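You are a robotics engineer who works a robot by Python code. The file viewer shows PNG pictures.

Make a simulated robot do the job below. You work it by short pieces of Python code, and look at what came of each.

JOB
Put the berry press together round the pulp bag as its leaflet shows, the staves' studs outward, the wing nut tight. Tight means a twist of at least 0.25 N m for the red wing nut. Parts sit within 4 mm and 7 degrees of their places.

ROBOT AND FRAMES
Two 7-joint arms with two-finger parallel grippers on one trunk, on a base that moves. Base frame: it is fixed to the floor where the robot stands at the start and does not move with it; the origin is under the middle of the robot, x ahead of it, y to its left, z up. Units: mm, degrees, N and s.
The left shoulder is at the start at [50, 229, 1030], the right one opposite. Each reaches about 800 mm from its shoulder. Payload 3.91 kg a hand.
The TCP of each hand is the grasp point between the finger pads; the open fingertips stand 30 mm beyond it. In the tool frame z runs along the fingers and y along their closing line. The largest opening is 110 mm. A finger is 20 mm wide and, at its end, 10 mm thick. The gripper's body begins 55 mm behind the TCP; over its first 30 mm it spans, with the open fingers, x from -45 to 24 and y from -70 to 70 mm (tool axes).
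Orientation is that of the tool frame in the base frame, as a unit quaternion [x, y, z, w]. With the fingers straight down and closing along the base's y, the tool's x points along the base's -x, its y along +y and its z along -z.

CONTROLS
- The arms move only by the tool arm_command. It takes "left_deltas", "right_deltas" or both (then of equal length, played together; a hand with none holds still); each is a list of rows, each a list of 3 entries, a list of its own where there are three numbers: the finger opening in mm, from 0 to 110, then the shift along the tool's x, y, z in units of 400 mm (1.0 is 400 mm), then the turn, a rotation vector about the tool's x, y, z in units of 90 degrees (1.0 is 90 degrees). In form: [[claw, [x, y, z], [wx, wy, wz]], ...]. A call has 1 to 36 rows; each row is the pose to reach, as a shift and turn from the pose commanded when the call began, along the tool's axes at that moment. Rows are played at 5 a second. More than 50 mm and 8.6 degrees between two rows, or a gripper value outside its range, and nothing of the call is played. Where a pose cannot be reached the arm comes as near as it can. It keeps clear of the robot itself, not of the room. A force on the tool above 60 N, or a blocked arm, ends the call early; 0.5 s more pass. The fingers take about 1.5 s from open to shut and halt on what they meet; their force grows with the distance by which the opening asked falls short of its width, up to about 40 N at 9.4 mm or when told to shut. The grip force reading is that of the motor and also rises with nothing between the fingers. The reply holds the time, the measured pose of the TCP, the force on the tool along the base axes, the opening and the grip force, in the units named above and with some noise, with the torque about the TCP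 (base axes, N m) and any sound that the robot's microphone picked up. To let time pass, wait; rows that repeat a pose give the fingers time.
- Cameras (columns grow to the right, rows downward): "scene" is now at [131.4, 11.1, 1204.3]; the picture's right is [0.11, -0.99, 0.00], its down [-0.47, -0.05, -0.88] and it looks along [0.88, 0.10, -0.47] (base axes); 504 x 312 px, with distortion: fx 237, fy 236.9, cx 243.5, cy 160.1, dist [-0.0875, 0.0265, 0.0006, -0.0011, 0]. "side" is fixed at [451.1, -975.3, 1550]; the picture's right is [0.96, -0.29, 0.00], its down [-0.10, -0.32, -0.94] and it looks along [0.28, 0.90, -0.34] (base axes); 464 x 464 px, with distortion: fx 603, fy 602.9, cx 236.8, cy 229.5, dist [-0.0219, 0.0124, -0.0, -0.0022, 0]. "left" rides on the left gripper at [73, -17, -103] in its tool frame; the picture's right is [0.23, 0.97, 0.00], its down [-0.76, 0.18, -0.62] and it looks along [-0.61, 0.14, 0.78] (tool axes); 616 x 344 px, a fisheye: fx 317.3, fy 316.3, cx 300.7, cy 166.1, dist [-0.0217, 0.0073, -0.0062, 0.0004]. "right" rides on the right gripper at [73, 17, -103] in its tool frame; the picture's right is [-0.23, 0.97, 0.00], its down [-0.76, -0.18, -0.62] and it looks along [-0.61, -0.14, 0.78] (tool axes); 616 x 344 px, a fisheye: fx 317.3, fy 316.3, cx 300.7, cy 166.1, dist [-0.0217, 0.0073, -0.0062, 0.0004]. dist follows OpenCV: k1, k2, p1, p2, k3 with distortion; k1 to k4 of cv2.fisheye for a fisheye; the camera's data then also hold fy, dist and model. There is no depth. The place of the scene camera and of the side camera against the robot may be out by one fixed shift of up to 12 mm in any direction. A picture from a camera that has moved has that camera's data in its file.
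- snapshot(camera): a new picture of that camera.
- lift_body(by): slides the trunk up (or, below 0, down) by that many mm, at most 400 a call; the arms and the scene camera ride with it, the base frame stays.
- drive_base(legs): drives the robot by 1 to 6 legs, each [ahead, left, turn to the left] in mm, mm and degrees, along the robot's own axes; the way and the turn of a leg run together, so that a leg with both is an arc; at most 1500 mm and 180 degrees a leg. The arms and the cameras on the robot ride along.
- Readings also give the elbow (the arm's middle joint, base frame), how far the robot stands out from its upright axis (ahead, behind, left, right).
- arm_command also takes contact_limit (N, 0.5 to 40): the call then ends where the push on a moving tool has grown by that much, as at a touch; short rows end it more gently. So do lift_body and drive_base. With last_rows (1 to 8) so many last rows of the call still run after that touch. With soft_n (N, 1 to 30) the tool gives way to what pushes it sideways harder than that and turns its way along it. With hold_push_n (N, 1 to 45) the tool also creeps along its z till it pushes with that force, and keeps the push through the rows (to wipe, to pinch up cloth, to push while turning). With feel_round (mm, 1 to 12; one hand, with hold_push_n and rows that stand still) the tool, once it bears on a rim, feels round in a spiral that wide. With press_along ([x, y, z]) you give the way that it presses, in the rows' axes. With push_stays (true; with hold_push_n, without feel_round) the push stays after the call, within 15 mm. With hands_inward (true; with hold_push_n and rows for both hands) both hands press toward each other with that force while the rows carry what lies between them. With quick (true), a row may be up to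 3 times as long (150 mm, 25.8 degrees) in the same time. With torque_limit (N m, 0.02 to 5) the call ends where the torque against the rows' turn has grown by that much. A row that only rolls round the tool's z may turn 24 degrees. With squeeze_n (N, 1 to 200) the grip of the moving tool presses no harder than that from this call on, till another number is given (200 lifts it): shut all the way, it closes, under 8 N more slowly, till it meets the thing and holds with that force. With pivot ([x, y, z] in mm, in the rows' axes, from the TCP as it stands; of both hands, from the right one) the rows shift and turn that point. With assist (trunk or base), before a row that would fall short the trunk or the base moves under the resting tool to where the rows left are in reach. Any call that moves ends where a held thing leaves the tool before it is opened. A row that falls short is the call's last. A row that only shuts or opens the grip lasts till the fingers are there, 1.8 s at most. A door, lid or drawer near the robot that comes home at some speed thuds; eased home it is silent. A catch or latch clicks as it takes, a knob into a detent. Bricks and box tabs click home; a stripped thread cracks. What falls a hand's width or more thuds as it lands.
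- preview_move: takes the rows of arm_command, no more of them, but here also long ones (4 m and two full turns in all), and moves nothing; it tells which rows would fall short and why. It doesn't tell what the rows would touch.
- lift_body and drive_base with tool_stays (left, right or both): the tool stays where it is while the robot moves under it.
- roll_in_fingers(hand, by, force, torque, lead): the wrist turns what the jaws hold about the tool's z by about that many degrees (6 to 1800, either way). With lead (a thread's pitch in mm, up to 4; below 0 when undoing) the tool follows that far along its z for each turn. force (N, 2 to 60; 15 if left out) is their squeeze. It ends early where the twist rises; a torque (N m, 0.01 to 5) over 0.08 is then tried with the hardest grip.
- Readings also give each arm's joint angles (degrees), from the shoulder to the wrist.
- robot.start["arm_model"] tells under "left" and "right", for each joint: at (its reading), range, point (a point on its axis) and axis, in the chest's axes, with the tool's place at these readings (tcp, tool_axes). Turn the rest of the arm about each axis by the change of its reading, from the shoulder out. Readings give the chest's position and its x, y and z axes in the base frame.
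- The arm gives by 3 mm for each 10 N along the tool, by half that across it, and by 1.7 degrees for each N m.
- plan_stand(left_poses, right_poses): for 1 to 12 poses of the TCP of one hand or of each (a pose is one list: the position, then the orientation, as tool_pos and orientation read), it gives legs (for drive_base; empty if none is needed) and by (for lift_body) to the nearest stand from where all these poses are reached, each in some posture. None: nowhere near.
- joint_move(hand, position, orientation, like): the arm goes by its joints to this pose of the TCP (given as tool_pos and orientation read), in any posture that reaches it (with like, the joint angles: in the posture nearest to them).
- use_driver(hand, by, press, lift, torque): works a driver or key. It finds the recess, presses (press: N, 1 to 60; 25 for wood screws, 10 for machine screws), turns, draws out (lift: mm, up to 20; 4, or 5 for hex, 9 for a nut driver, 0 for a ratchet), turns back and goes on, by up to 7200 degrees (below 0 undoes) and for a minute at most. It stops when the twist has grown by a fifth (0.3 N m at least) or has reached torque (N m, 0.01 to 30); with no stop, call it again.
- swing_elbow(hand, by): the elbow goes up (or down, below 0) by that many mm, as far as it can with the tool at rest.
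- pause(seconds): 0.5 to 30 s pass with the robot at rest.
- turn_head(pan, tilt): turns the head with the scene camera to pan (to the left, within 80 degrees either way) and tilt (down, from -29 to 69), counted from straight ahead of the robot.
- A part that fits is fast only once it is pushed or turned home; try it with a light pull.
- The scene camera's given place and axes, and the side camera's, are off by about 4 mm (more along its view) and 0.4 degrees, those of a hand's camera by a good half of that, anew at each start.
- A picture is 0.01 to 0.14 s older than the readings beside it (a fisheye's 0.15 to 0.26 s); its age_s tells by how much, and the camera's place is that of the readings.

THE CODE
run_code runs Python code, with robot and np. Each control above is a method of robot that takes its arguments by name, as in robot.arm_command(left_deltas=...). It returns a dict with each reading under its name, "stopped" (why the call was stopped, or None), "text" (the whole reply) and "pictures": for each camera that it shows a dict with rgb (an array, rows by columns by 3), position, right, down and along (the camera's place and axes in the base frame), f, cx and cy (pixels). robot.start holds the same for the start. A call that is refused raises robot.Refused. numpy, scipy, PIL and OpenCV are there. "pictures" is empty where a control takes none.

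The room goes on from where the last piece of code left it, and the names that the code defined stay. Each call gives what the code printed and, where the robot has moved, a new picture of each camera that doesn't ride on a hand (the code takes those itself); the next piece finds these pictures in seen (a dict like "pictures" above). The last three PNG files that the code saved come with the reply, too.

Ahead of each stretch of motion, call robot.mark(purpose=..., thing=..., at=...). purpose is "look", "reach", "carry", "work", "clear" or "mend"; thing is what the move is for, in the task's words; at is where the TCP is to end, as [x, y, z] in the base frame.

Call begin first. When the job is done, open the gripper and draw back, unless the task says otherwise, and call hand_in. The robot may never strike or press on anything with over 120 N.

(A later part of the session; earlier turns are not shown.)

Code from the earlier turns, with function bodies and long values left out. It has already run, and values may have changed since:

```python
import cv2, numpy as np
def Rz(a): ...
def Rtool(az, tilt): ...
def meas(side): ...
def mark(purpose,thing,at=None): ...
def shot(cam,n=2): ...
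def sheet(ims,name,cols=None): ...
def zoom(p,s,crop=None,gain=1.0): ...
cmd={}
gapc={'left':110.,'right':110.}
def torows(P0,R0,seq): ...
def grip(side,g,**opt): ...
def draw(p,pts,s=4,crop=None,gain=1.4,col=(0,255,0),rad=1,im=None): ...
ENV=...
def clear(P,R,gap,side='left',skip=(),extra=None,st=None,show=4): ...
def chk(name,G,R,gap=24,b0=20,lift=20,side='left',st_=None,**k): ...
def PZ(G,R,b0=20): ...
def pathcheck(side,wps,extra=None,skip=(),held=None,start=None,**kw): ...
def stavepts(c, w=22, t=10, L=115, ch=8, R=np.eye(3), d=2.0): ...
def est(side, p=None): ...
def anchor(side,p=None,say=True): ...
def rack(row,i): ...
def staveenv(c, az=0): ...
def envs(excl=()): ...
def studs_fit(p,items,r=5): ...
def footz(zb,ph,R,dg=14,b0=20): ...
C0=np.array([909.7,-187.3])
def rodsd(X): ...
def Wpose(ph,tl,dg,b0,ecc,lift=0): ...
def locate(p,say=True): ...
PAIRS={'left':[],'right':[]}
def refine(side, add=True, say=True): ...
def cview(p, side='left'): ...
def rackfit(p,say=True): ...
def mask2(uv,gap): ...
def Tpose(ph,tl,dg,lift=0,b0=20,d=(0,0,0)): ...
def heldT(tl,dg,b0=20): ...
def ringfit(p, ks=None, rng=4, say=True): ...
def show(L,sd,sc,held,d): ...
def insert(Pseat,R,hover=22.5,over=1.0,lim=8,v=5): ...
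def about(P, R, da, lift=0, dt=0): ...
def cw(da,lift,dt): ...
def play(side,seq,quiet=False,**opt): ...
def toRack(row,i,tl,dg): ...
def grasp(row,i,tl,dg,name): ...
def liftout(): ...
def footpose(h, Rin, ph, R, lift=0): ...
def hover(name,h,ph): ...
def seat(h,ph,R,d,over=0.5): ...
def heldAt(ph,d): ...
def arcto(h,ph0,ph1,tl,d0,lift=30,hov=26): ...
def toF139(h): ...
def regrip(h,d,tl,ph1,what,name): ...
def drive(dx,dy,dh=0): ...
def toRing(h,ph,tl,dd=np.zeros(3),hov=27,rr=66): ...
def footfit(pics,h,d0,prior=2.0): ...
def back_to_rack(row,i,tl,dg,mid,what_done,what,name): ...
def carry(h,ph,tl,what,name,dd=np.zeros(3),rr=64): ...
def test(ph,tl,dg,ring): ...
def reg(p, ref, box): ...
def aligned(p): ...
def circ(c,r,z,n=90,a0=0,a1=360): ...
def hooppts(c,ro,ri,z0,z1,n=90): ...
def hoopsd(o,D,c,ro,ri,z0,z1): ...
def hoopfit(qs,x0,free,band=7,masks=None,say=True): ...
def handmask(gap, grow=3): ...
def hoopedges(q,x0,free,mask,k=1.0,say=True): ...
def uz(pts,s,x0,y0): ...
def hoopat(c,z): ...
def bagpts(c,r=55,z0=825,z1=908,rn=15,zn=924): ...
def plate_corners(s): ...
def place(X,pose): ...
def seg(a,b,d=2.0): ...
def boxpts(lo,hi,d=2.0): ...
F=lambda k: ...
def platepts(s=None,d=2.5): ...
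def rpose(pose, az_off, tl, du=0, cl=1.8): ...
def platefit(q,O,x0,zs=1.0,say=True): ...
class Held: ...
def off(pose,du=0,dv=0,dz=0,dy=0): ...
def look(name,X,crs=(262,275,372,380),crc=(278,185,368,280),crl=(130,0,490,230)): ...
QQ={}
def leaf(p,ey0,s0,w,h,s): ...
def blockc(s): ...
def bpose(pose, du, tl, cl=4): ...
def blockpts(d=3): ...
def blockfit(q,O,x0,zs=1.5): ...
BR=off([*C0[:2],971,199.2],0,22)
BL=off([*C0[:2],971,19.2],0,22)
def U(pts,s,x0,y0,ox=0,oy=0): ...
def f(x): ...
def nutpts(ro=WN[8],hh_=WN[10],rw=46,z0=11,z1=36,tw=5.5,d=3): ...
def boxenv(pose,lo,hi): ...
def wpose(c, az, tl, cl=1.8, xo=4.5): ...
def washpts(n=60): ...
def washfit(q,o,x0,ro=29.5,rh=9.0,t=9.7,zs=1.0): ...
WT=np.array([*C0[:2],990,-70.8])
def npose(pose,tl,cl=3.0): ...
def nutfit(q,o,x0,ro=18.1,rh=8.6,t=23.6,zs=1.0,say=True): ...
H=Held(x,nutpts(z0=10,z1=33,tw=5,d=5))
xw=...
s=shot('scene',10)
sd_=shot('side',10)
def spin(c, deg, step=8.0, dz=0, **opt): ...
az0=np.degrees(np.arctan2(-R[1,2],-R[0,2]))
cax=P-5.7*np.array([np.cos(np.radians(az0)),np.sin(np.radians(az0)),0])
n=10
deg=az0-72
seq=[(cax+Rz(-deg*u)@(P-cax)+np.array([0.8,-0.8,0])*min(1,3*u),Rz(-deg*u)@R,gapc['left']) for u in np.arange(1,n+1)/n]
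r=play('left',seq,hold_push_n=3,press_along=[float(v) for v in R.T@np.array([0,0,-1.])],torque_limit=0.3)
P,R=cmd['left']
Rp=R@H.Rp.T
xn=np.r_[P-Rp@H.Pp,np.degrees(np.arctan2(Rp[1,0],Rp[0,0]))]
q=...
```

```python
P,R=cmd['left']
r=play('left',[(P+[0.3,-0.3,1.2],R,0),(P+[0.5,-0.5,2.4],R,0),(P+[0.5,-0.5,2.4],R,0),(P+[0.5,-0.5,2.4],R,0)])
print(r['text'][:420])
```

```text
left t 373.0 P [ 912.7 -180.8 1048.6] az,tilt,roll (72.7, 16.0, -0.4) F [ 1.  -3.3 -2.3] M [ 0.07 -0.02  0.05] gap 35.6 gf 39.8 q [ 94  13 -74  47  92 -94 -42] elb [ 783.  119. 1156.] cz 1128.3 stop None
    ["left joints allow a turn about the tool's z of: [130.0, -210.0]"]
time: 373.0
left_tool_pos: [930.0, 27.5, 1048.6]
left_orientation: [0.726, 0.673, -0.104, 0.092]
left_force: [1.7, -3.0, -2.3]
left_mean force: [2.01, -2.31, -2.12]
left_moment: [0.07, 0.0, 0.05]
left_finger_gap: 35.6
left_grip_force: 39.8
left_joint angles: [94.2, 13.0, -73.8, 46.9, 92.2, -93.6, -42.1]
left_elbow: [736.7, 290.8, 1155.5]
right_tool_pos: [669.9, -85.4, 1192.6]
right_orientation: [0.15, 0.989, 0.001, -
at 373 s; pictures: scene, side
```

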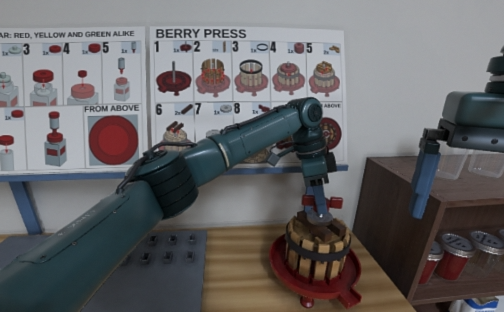

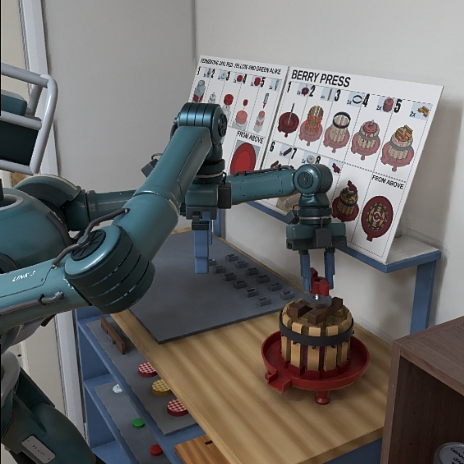

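```python
P,R=cmd['left']
r=play('left',[(P+[0,0,1.3],R,0),(P+[0,0,2.6],R,0),(P+[0,0,3.9],R,0),(P+[0,0,3.9],R,0),(P+[0,0,3.9],R,0)],contact_limit=5)
print(r['text'][:220]); print(cmd['left'][0])
```

```text
left t 374.1 P [ 912.8 -180.8 1048.7] az,tilt,roll (72.7, 15.9, -0.3) F [-1.   1.5 -5. ] M [-0.   -0.02  0.03] gap 35.6 gf 40.3 q [ 94  13 -74  47  92 -94 -42] elb [ 779.  119. 1156.] cz 1128.4 stop stopped in row 3 (left hand): the force on the tool changed by as much as was asked; the commanded pose now lies on the row's line, as far along as the tool got
    ["left joints allow a turn about the tool's z of: [130.0, -210.0]", "stopped in row 3 (left hand): the force on the tool changed by as much as was asked; the commanded pose now lies on the row's line, as far along as the tool got"]
time: 374.1
left_tool_pos: [930.1, 27.5, 1048.7]
left_orientation: [0.726, 0.673, -0.103, 0.092]
left_force: [-1.3, 1.2, -5.0]
left_moment: [0.0, -0.02, 0.03]
left_finger_gap: 35.6
left_grip_force: 40.3
left_joint angles
[ 913.17 -181.32 1051.  ]
at 374 s; pictures: scene, side
```

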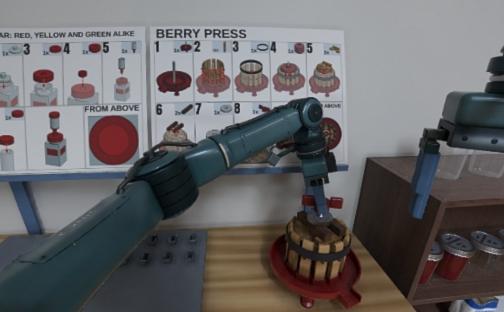

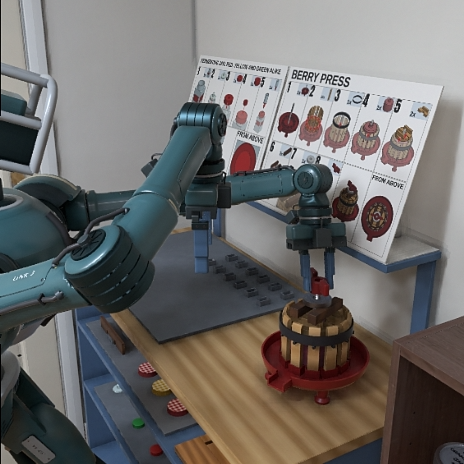

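```python
P,R=cmd['left']; Pm,Rm=meas('left'); cmd['left']=(0.5*(P+Pm),R); P=cmd['left'][0]
azn=72.7; AX=np.array([910.3,-186.9]); tip0=P+30*R[:,2]; tip1=np.r_[AX,1021.5]
seq=[]
for i,g in enumerate((88,104,104,104,104)):
    u=(i+1)/5; Rr=Rtool(azn+7.4*(i+1),16*(1-u)); seq.append((tip0+(tip1-tip0)*u-30*Rr[:,2],Rr,g))
for th,g in ((59,104),(82,104),(105,104),(128,104),(150,90),(166,75),(176,60),(180,50),(180,48)):
    Rr=Rtool(azn+th,0); seq.append((tip1-30*Rr[:,2],Rr,g))
ne={'w':boxenv([*AX,1014.5,azn],(-45,-5.5,7),(45,5.5,34))}
def carr(P_,R_,g):
    X=boxpts(-13,13,-(g/2+18),g/2+18,-85,-55)[0]@R_.T+P_; return min(ENV[k](X).min() for k in ('shelf','leaflet')).round(1)
print([(clear(P_,R_,g,extra=ne,show=1,skip=('rod','washer','blk1','blk2'))[0][::2],float(carr(P_,R_,g))) for P_,R_,g in [(P,R,72)]+seq])
print(robot.preview_move(left_deltas=torows(P,R,seq))['text'])
```

```text
[((16.3, 'leaflet'), 22.0), ((18.8, 'leaflet'), 18.7), ((13.7, 'shelf'), 14.9), ((14.4, 'shelf'), 17.3), ((14.5, 'shelf'), 17.1), ((15.0, 'leaflet'), 16.9), ((13.0, 'w'), 25.8), ((6.7, 'w'), 44.1), ((7.2, 'w'), 68.9), ((18.1, 'w'), 48.6), ((28.0, 'w'), 34.0), ((26.4, 'leaflet'), 32.2), ((23.7, 'w'), 36.7), ((19.5, 'w'), 41.0), ((18.5, 'w'), 41.9)]
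every row is in reach
at 374 s; pictures: scene, side
```

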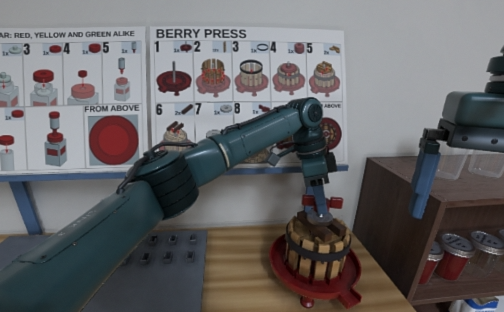

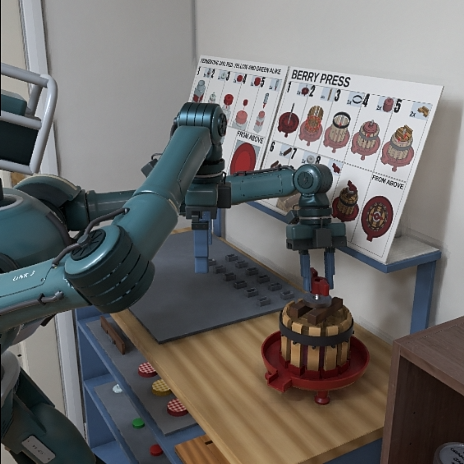

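```python
mark('work','red wing nut',seq[-1][0])
r=grip('left',70,quiet=True)
r=play('left',seq); PAIRS['left']=[]; print(cmd['left'][0],est('left')[0])
xn=np.array([*C0[:2],1014.5,azn]); q=look('n7',place(nutpts(rw=44.5,z0=8,z1=33,tw=5,d=4),xn),crs=(272,250,362,345),crc=(278,165,368,250),crl=(130,0,490,230))
```

```text
left t 378.6 P [ 909.6 -186.3 1051.7] az,tilt,roll (252.8, 0.1, 0.1) F [ 0.1 -0.3  0. ] M [0.   0.   0.03] gap 47.7 gf 0.1 q [  98   -1  -76   29   81 -104  132] elb [ 745.   57. 1174.] cz 1128.4 stop None
    ["left joints allow a turn about the tool's z of: [300.0, -40.0]"]
[ 910.3 -186.9 1051.5] [ 908.84 -186.49 1052.06]
at 379 s; pictures: scene, side, a.png, b.png
```

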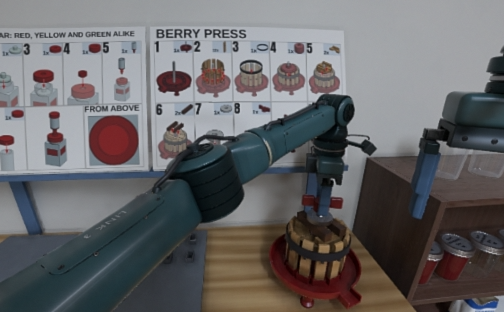

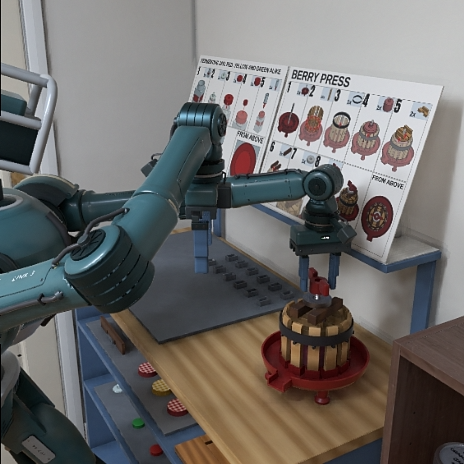

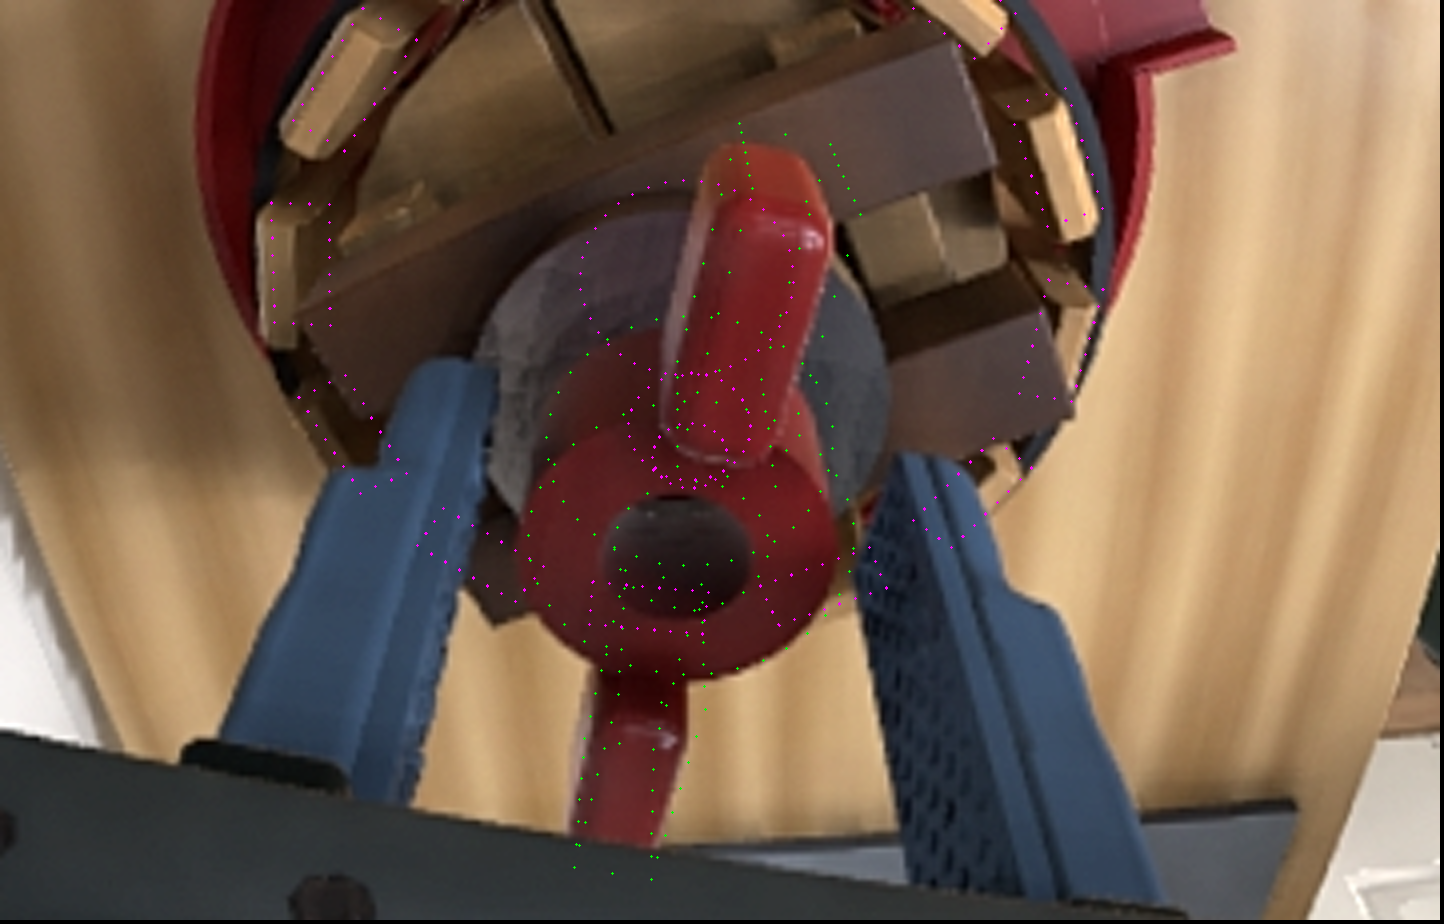

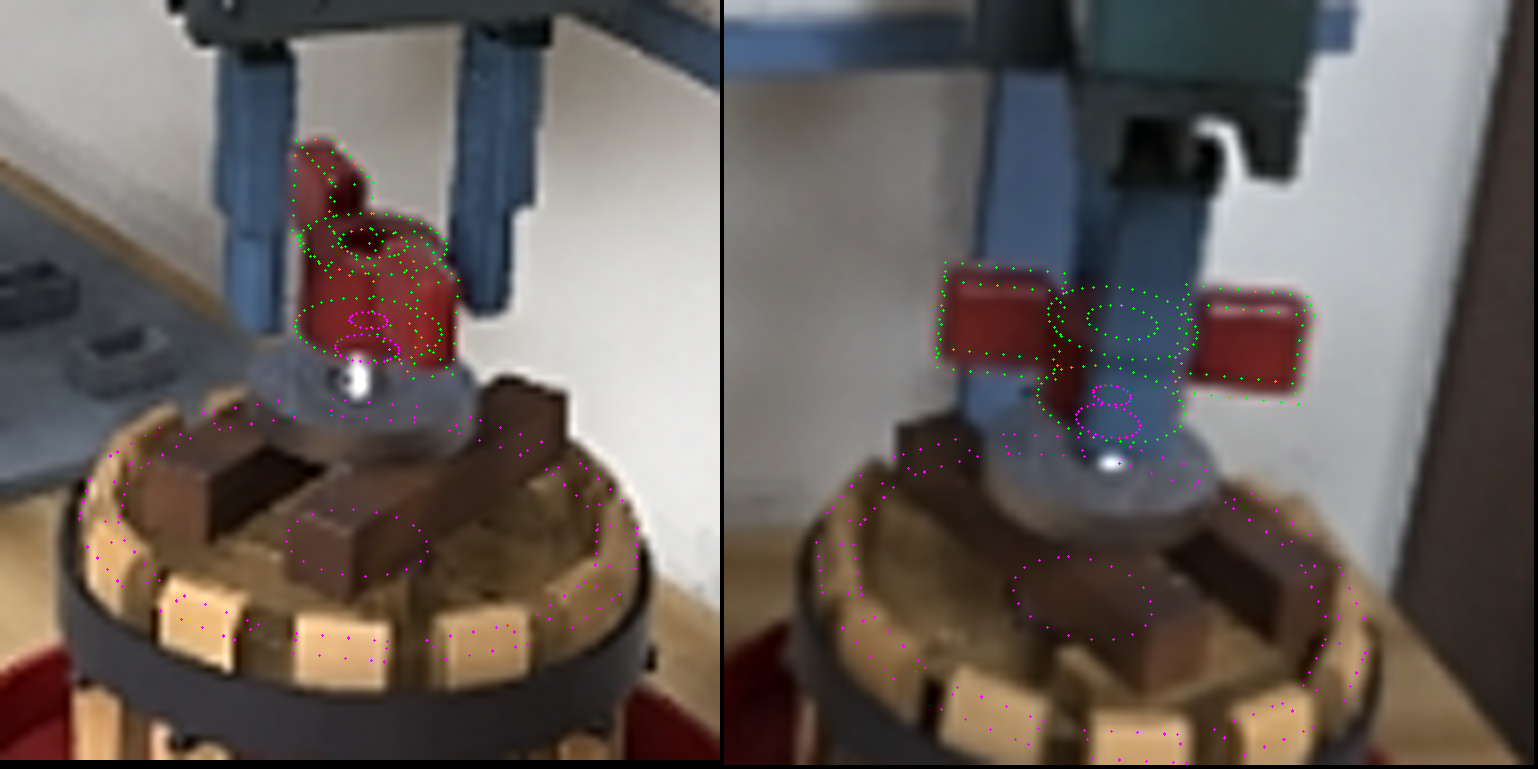

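```python
import inspect
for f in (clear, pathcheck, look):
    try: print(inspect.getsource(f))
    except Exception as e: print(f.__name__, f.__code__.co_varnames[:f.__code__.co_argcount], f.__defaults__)
print(type(ENV), list(ENV.keys()) if isinstance(ENV,dict) else len(ENV))
RET=[(7.4,88),(14.8,95),(22.2,100),(29.6,104),(37,104),(59,104),(82,104),(105,104),(128,104),(150,90),(166,75),(176,60),(180,50),(180,48)]
for z in (1049.5,1036.5):
    for th,g in RET:
        try:
            print(z,th,g,clear(np.array([910.3,-186.9,z]),Rtool(72.7+th,0),g))
        except Exception as e:
            print('err',e); break
```

```text
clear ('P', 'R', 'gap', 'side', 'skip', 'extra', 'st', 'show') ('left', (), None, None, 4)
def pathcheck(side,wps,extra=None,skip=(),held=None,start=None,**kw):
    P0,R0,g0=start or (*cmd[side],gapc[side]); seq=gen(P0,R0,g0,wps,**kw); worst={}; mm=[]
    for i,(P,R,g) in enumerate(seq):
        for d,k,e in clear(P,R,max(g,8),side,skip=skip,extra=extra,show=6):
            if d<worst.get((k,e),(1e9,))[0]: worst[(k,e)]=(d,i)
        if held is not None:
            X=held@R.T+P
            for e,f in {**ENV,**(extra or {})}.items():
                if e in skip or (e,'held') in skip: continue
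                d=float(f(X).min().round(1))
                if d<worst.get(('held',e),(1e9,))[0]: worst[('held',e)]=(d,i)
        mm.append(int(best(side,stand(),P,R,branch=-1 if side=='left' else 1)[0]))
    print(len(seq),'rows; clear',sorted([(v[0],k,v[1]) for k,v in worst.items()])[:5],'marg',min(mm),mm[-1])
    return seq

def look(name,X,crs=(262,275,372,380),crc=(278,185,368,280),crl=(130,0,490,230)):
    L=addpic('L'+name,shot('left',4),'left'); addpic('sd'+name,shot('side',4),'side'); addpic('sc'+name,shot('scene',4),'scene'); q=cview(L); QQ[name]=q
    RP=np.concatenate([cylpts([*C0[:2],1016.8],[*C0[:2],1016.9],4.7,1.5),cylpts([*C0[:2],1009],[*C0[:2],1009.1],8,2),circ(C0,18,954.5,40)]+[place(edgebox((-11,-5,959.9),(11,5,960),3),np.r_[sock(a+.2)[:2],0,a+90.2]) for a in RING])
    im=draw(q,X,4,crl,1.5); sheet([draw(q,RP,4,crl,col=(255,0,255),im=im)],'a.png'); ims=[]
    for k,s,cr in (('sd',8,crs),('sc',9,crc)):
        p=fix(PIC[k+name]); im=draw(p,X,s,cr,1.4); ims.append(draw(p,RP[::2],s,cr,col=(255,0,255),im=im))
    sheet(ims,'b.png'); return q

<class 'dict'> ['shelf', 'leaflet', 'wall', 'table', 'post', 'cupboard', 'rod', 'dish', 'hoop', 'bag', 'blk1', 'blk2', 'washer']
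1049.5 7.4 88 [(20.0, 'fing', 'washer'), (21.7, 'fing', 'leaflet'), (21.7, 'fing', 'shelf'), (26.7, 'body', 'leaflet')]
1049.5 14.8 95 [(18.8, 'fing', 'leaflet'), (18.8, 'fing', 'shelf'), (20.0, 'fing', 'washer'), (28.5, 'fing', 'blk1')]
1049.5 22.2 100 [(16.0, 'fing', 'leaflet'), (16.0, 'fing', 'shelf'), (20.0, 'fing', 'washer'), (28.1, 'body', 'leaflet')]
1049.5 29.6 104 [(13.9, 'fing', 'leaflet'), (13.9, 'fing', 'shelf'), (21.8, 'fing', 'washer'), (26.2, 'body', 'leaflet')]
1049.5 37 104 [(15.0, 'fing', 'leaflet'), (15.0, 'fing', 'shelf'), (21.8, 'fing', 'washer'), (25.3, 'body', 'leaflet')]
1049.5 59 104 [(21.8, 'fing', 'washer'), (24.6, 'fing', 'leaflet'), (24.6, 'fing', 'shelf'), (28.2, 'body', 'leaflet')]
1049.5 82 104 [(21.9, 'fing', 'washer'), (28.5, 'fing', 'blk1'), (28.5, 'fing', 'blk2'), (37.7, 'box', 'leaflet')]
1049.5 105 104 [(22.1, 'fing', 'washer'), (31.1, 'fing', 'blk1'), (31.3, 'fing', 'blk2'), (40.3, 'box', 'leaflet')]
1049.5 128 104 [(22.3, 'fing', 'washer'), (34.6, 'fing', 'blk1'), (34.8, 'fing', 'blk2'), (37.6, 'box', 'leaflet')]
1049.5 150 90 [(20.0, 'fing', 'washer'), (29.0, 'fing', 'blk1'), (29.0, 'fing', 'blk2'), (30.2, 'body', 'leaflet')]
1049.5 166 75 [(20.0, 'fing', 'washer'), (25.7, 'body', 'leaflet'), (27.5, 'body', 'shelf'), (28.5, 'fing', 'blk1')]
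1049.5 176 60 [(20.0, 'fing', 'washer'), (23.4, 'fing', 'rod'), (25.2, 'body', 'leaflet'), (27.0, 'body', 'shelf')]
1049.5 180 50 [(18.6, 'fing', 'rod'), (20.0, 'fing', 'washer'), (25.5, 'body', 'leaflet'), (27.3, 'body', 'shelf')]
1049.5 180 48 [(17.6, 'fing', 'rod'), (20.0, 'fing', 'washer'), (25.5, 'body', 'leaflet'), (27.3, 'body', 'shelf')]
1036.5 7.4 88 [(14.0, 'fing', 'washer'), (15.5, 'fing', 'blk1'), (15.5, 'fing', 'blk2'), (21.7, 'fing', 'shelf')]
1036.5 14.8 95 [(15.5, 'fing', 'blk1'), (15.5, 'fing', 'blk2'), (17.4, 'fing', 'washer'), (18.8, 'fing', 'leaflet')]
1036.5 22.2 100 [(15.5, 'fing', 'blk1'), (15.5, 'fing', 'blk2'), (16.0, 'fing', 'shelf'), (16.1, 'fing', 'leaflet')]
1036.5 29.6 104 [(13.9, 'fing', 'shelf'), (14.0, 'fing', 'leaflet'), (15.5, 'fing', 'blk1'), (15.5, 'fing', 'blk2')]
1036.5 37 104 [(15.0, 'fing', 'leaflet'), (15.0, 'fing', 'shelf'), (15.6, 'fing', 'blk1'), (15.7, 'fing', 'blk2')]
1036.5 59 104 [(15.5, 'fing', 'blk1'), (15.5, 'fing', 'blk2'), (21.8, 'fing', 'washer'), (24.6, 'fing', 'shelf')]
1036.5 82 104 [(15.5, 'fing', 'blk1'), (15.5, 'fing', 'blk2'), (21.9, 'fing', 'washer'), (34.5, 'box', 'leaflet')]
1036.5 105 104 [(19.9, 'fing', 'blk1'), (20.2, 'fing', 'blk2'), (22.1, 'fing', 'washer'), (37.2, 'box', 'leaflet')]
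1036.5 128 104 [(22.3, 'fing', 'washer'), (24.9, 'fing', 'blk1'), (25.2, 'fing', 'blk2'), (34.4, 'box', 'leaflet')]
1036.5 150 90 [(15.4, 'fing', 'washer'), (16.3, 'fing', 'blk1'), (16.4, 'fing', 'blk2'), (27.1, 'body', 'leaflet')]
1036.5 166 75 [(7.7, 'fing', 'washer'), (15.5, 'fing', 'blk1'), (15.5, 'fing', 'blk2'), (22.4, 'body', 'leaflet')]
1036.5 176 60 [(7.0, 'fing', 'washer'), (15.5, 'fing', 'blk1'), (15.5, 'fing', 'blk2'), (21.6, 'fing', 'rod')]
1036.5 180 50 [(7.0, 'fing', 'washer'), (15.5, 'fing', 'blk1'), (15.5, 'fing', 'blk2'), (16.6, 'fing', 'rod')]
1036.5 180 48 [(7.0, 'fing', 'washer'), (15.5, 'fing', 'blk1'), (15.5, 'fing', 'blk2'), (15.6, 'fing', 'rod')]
at 379 s; pictures: none, as the robot has not moved
```

```python
def azof(R):
    # azimuth in the convention of Rtool
    best_=min(np.arange(0,360,0.1),key=lambda a:np.linalg.norm(Rtool(a,0)-R)); return round(float(best_),1)
zt=1051.5; turned=142
def stroke(deg=180,step=20,tl=0.3):
    P,R=cmd['left']; n=int(np.ceil(deg/step))
    seq=[(P+[0,0,-4*deg/360*u],Rz(-deg*u)@R,0) for u in np.arange(1,n+1)/n]
    r=play('left',seq,torque_limit=tl); return r
mark('work','red wing nut',[910.3,-186.9,1049.5])
r=grip('left',0); print(r['text'] if r else None)
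r=stroke(); print(r['text'])
print(cmd['left'][0],azof(cmd['left'][1]))
```

```text
left t 379.8 P [ 910.6 -186.8 1050.7] az,tilt,roll (252.8, 0.0, 0.0) F [ 2.7 -2.2  0.8] M [ 0.08 -0.06 -0.04] gap 35.4 gf 40.1 q [  98   -1  -76   29   81 -103  132] elb [ 745.   57. 1174.] cz 1128.4 stop None
    ["left joints allow a turn about the tool's z of: [300.0, -40.0]"]
time: 379.8
left_tool_pos: [929.3, 21.2, 1050.7]
left_orientation: [-0.68, 0.733, 0.0, 0.0]
left_force: [3.1, -1.5, 0.8]
left_mean force: [1.27, -0.14, 0.26]
left_moment: [0.09, -0.04, -0.04]
left_finger_gap: 35.4
left_grip_force: 40.1
left_joint angles: [97.7, -0.7, -75.9, 28.7, 81.3, -103.4, 132.2]
left_elbow: [714.0, 221.6, 1174.2]
right_tool_pos: [670.0, -85.3, 1192.7]
right_orientation: [0.15, 0.989, 0.001, -0.001]
right_force: [0.3, -0.5, -0.5]
right_mean force: [-0.05, 0.16, 0.05]
right_moment: [0.02, 0.0, 0.02]
right_finger_gap: 110.1
right_grip_force: 0.0
right_joint angles: [114.5, 26.7, -74.9, 91.2, -65.4, 114.2, -107.1]
right_elbow: [502.9, -295.9, 1252.7]
left joints allow a turn about the tool's z of: [300.0, -40.0]
trunk travel left (down, up): [-348.0, 155.0]
robot x, y, heading: [312.1, 128.3, -17.2]
stands out: [681.0, 295.0, 295.0, 418.0]
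chest position: [311.9, 128.9, 1128.4]
chest axes: [[0.9553, -0.2956, -0.0004], [0.2956, 0.9553, 0.0], [0.0004, -0.0001, 1.0]]
head pan, tilt: [25.0, 20.0]
left t 382.0 P [ 911.4 -186.5 1049.3] az,tilt,roll (73.0, 0.0, 0.0) F [ 3.1 -1.   2.7] M [ 0.07 -0.01  0.  ] gap 35.6 gf 40.0 q [  98    0  -80   29   85 -102  -48] elb [ 745.   53. 1178.] cz 1128.3 stop None
    ["left joints allow a turn about the tool's z of: [120.0, -220.0]"]
time: 382.0
left_tool_pos: [930.0, 21.7, 1049.3]
left_orientation: [0.732, 0.681, 0.0, 0.0]
left_force: [3.3, -0.3, 2.7]
left_moment: [0.07, 0.01, 0.0]
left_finger_gap: 35.6
left_grip_force: 40.0
left_joint angles: [98.4, -0.4, -79.8, 28.8, 85.2, -102.3, -47.6]
left_elbow: [714.6, 218.2, 1177.9]
right_tool_pos: [669.7, -84.9, 1192.7]
right_orientation: [0.15, 0.989, 0.001, -0.001]
right_force: [0.0, -0.3, 0.3]
right_moment: [-0.02, 0.0, 0.01]
right_finger_gap: 110.1
right_grip_force: 0.0
right_joint angles: [114.5, 26.7, -74.9, 91.2, -65.4, 114.2, -107.1]
right_elbow: [502.9, -295.9, 1252.7]
left joints allow a turn about the tool's z of: [120.0, -220.0]
trunk travel left (down, up): [-348.0, 155.0]
robot x, y, heading: [312.0, 128.3, -17.2]
stands out: [681.0, 295.0, 295.0, 418.0]
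chest position: [311.6, 129.1, 1128.3]
chest axes: [[0.9554, -0.2954, -0.0001], [0.2954, 0.9554, -0.0001], [0.0002, 0.0001, 1.0]]
head pan, tilt: [25.0, 20.0]
[ 910.3 -186.9 1049.5] 72.7
at 382 s; pictures: scene, side
```

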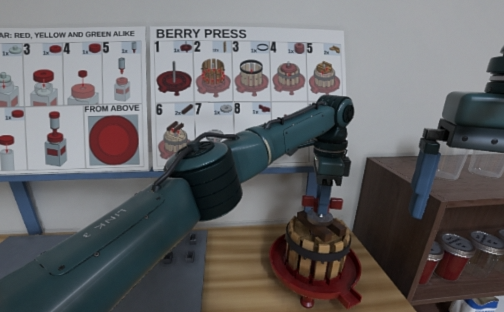

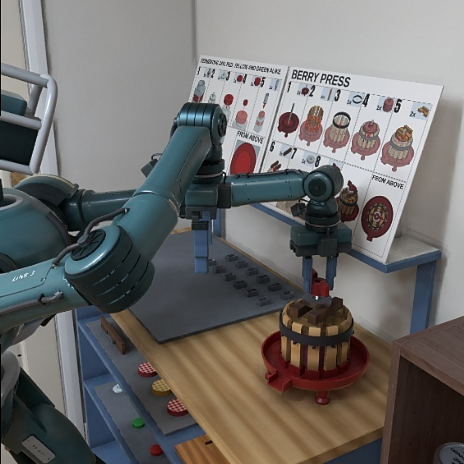

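```python
turned=322
def back():
    P,R=cmd['left']
    seq=[(P,R,70)]+[(P,Rz(th)@R,g) for th,g in RET[:-1]]+[(P,Rz(180)@R,0)]
    return play('left',seq)
for i in range(3):
    mark('work','red wing nut',cmd['left'][0]+[0,0,-2])
    r=back()
    if r['stopped'] or not 33<r['left_finger_gap']<38: print('check grip'); break
    r=stroke()
    if r['stopped']: break
    turned+=180
print(turned,cmd['left'][0],azof(cmd['left'][1]))
```

```text
left t 386.8 P [ 909.9 -188.7 1049.1] az,tilt,roll (252.8, 0.2, -0.2) F [ 3.6 -2.9  0.7] M [ 0.04 -0.08 -0.04] gap 35.6 gf 40.2 q [  97   -1  -73   29   78 -104  132] elb [ 747.   55. 1171.] cz 1128.7 stop None
    ["left joints allow a turn about the tool's z of: [300.0, -40.0]"]
left t 389.2 P [ 910.5 -185.2 1047. ] az,tilt,roll (72.5, 0.2, -0.2) F [ 5.6  0.3 -0.1] M [0.08 0.01 0.04] gap 35.6 gf 40.4 q [  98    0  -79   30   84 -102  -47] elb [ 748.   59. 1175.] cz 1129.0 stop None
    ["left joints allow a turn about the tool's z of: [120.0, -220.0]"]
left t 393.9 P [ 909.6 -186.3 1046.1] az,tilt,roll (252.9, 0.1, -0.1) F [ 1.9 -1.6  0.5] M [ 0.01 -0.09 -0.02] gap 35.4 gf 39.7 q [  97    0  -75   30   81 -103  133] elb [ 749.   60. 1172.] cz 1130.8 stop None
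    ["left joints allow a turn about the tool's z of: [300.0, -40.0]"]
left t 396.2 P [ 910.5 -186.  1045.1] az,tilt,roll (72.6, 0.1, -0.1) F [ 2.9 -2.8  0.7] M [0.06 0.04 0.03] gap 35.5 gf 40.1 q [  97    0  -78   30   83 -102  -47] elb [ 747.   61. 1173.] cz 1130.3 stop None
    ["left joints allow a turn about the tool's z of: [120.0, -220.0]"]
left t 400.7 P [ 910.5 -185.9 1045. ] az,tilt,roll (252.7, 0.2, -0.0) F [ 2.1 -1.6  0.3] M [-0.09 -0.08 -0.03] gap 35.5 gf 40.4 q [  96    0  -74   30   79 -103  133] elb [ 746.   60. 1169.] cz 1130.9 stop None
    ["left joints allow a turn about the tool's z of: [300.0, -40.0]"]
left t 402.9 P [ 910.8 -186.4 1043.4] az,tilt,roll (73.0, 0.1, 0.1) F [ 3.2 -2.5  0.8] M [-0.02  0.    0.02] gap 35.5 gf 39.9 q [  97    0  -77   31   82 -102  -47] elb [ 748.   60. 1172.] cz 1130.1 stop None
    ["left joints allow a turn about the tool's z of: [120.0, -220.0]"]
862 [ 910.3 -186.9 1043.5] 72.7
at 403 s; pictures: scene, side
```

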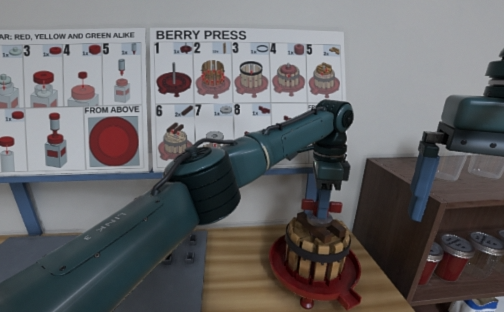

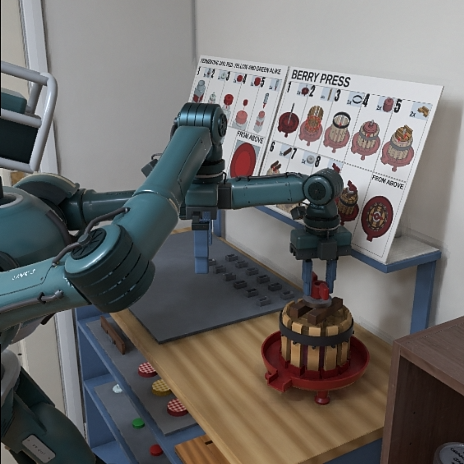

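```python
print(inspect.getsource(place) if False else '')
zn=1014.5-(turned-142)/360*4
print(zn, WT, BR, BL)
def model(zn,azn):
    return np.concatenate([place(nutpts(),np.r_[C0[:2],zn,azn])[::2], place(washpts(),WT)[::2]])
try:
    X=model(zn,72.7)
except Exception as e:
    print('err',e); X=place(nutpts(),np.r_[C0[:2],zn,72.7])
q=look('n5',X,crs=(285,255,355,325),crc=(288,180,358,245))
```

```text
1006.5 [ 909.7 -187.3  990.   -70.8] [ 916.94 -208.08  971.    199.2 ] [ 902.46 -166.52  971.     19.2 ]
at 403 s; pictures: a.png, b.png
```

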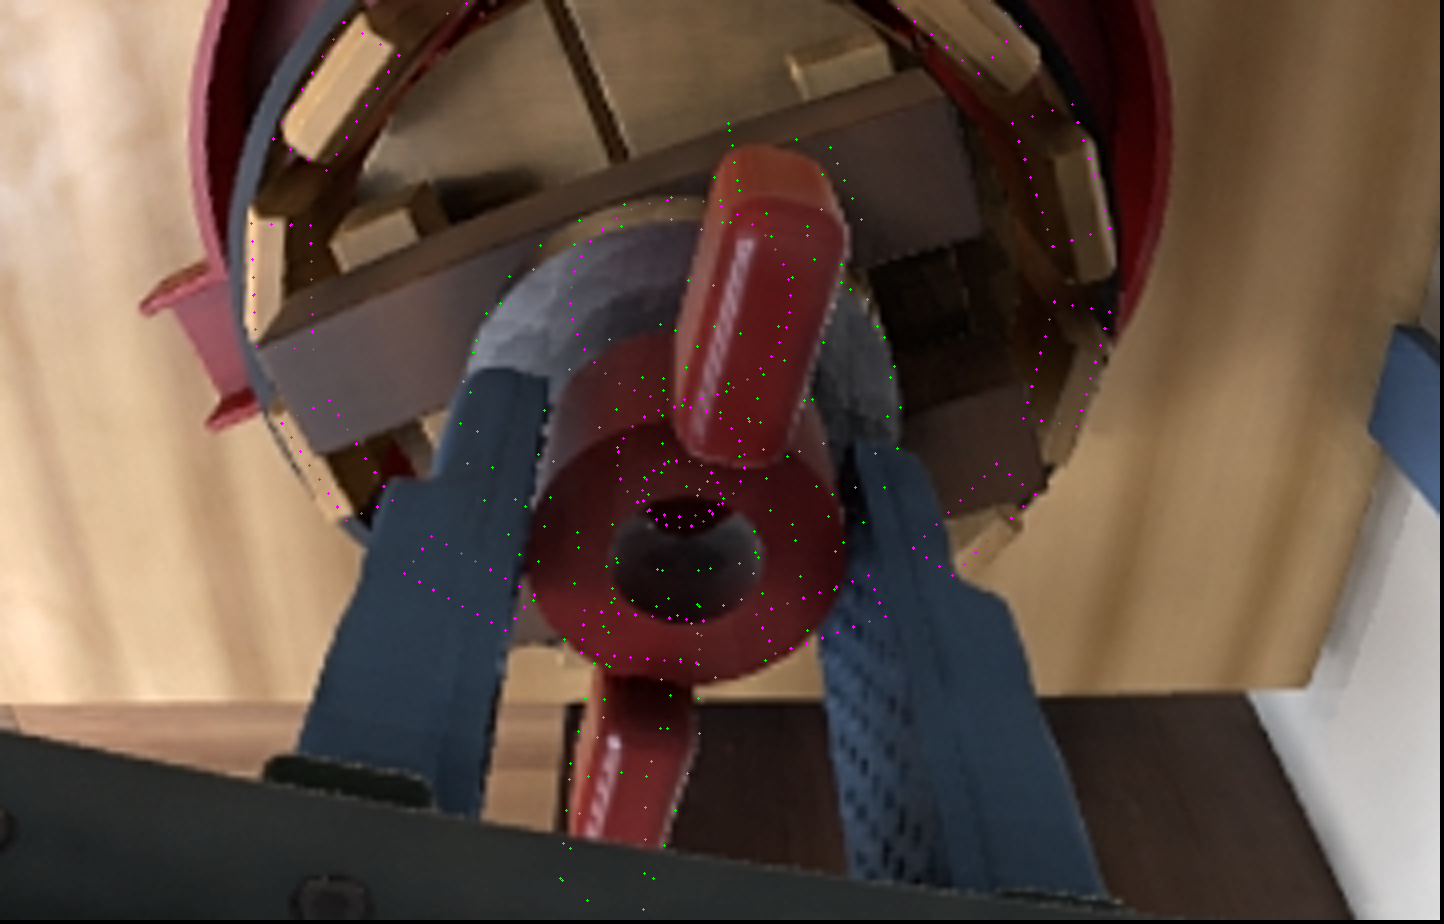

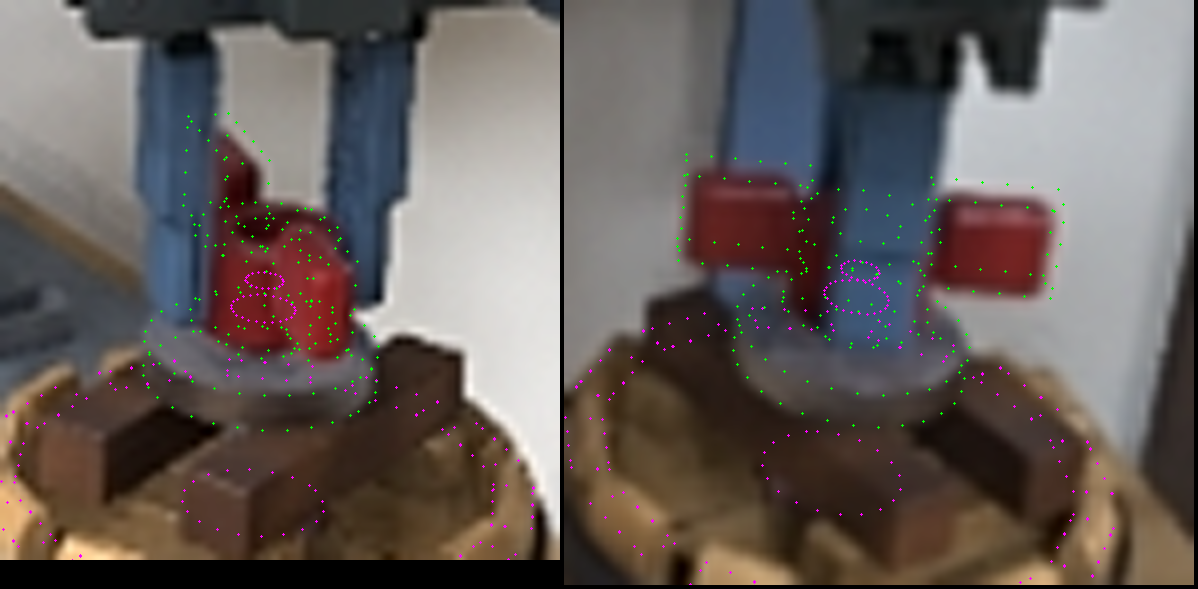

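```python
def back(sq=None):
    P,R=cmd['left']
    seq=[(P,R,70)]+[(P,Rz(th)@R,g) for th,g in RET[:-1]]+[(P,Rz(180)@R,0)]
    return play('left',seq,**({'squeeze_n':sq} if sq else {}))
for step in (20,12):
    mark('work','red wing nut',cmd['left'][0]+[0,0,-2])
    r=back(18)
    if r['stopped'] or not 33<r['left_finger_gap']<39: print('check grip'); break
    r=stroke(step=step,tl=0.2)
    if r['stopped']: break
    turned+=180
    if abs(r['left_moment'][2])>0.12: print('twist rising'); break
print(turned,cmd['left'][0],azof(cmd['left'][1]))
zn=1014.5-(turned-142)/360*4
q=look('n6',model(zn,azof(cmd['left'][1])),crs=(285,255,355,325),crc=(288,180,358,245))
```

```text
left t 409.9 P [ 909.9 -187.8 1042.4] az,tilt,roll (252.7, 0.2, 0.0) F [ 3.5 -1.6  1.1] M [-0.03  0.09 -0.01] gap 35.8 gf 16.0 q [  95    0  -72   31   77 -104  133] elb [ 749.   55. 1165.] cz 1132.3 stop None
    ["left joints allow a turn about the tool's z of: [300.0, -40.0]"]
left t 412.1 P [ 911.  -186.  1040.5] az,tilt,roll (72.6, 0.3, 0.1) F [ 2.7  2.8 -0.3] M [-0.04  0.06  0.01] gap 35.8 gf 15.4 q [  96    1  -76   31   82 -102  -47] elb [ 748.   60. 1171.] cz 1132.3 stop None
    ["left joints allow a turn about the tool's z of: [120.0, -220.0]"]
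left t 418.7 P [ 910.2 -186.7 1039.9] az,tilt,roll (252.6, 0.0, 0.0) F [ 3.2 -1.1 -0.1] M [-0.02  0.   -0.06] gap 35.8 gf 15.9 q [  95    0  -73   31   78 -103  133] elb [ 747.   59. 1163.] cz 1131.2 stop None
    ["left joints allow a turn about the tool's z of: [300.0, -40.0]"]
left t 422.1 P [ 912.4 -186.4 1037.7] az,tilt,roll (72.6, 0.0, 0.0) F [ 4.5 -0.   1.2] M [0.03 0.25 0.05] gap 35.8 gf 15.4 q [  96    1  -77   32   82 -102  -46] elb [ 752.   63. 1169.] cz 1134.6 stop None
    ["left joints allow a turn about the tool's z of: [120.0, -220.0]"]
1222 [ 910.3 -186.9 1039.5] 72.7
at 422 s; pictures: scene, side, a.png, b.png
```

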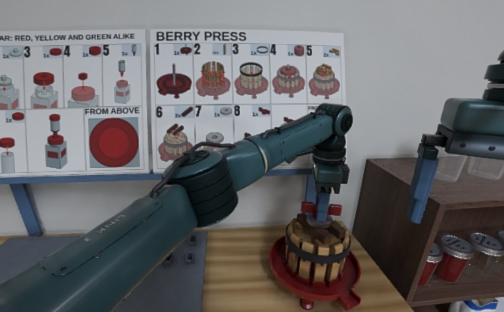

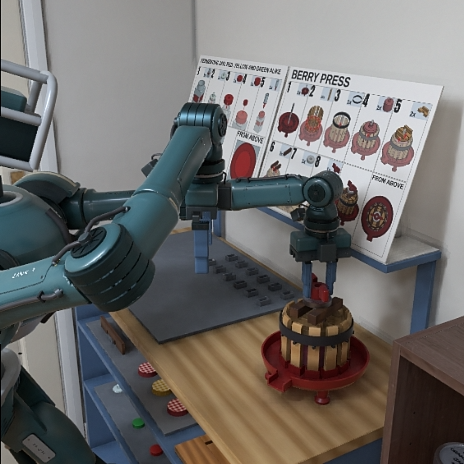

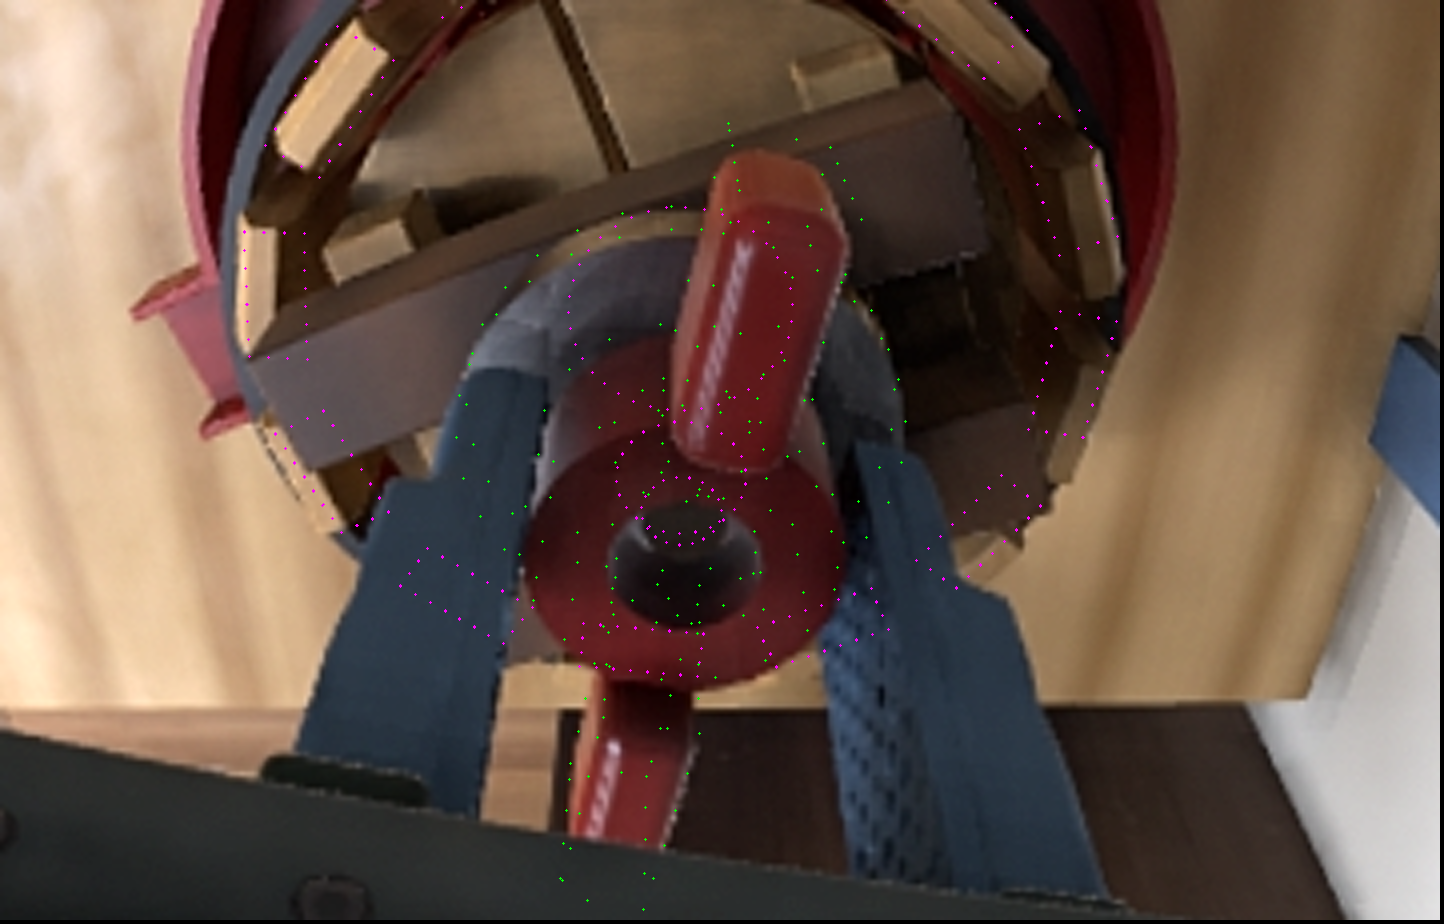

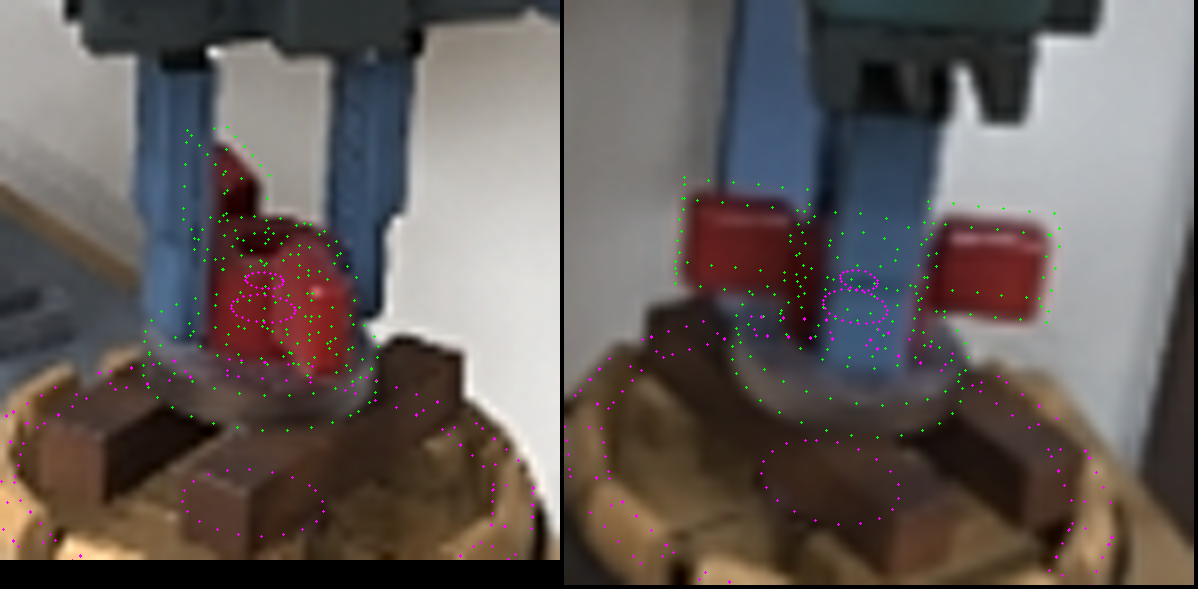

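```python
mark('work','red wing nut',cmd['left'][0]+[0,0,-2])
r=back(22)
if not r['stopped'] and 33<r['left_finger_gap']<39:
    r=stroke(step=8,tl=0.25)
    print(r['stopped'], r['left_moment'])
    turned+=252.7-azof(cmd['left'][1])
print(turned,cmd['left'][0],azof(cmd['left'][1]))
zn=1014.5-(turned-142)/360*4
q=look('n7',model(zn,azof(cmd['left'][1])),crs=(285,255,355,325),crc=(288,180,358,245))
```

```text
left t 427.8 P [ 909.8 -186.7 1039.4] az,tilt,roll (252.6, 0.1, -0.1) F [ 3.1 -2.   0.1] M [-0.01  0.03 -0.03] gap 35.7 gf 19.1 q [  95    0  -72   31   77 -103  133] elb [ 749.   62. 1165.] cz 1132.8 stop None
    ["left joints allow a turn about the tool's z of: [300.0, -40.0]"]
left t 432.8 P [ 911.3 -185.2 1036.3] az,tilt,roll (72.6, 0.3, -0.2) F [1.9 1.4 0.1] M [-0.03  0.05  0.07] gap 35.7 gf 19.5 q [  96    1  -76   31   81 -102  -47] elb [ 748.   60. 1169.] cz 1130.9 stop None
    ["left joints allow a turn about the tool's z of: [120.0, -220.0]"]
None [-0.04, 0.04, 0.07]
1402.0 [ 910.3 -186.9 1037.5] 72.7
at 433 s; pictures: scene, side, a.png, b.png
```

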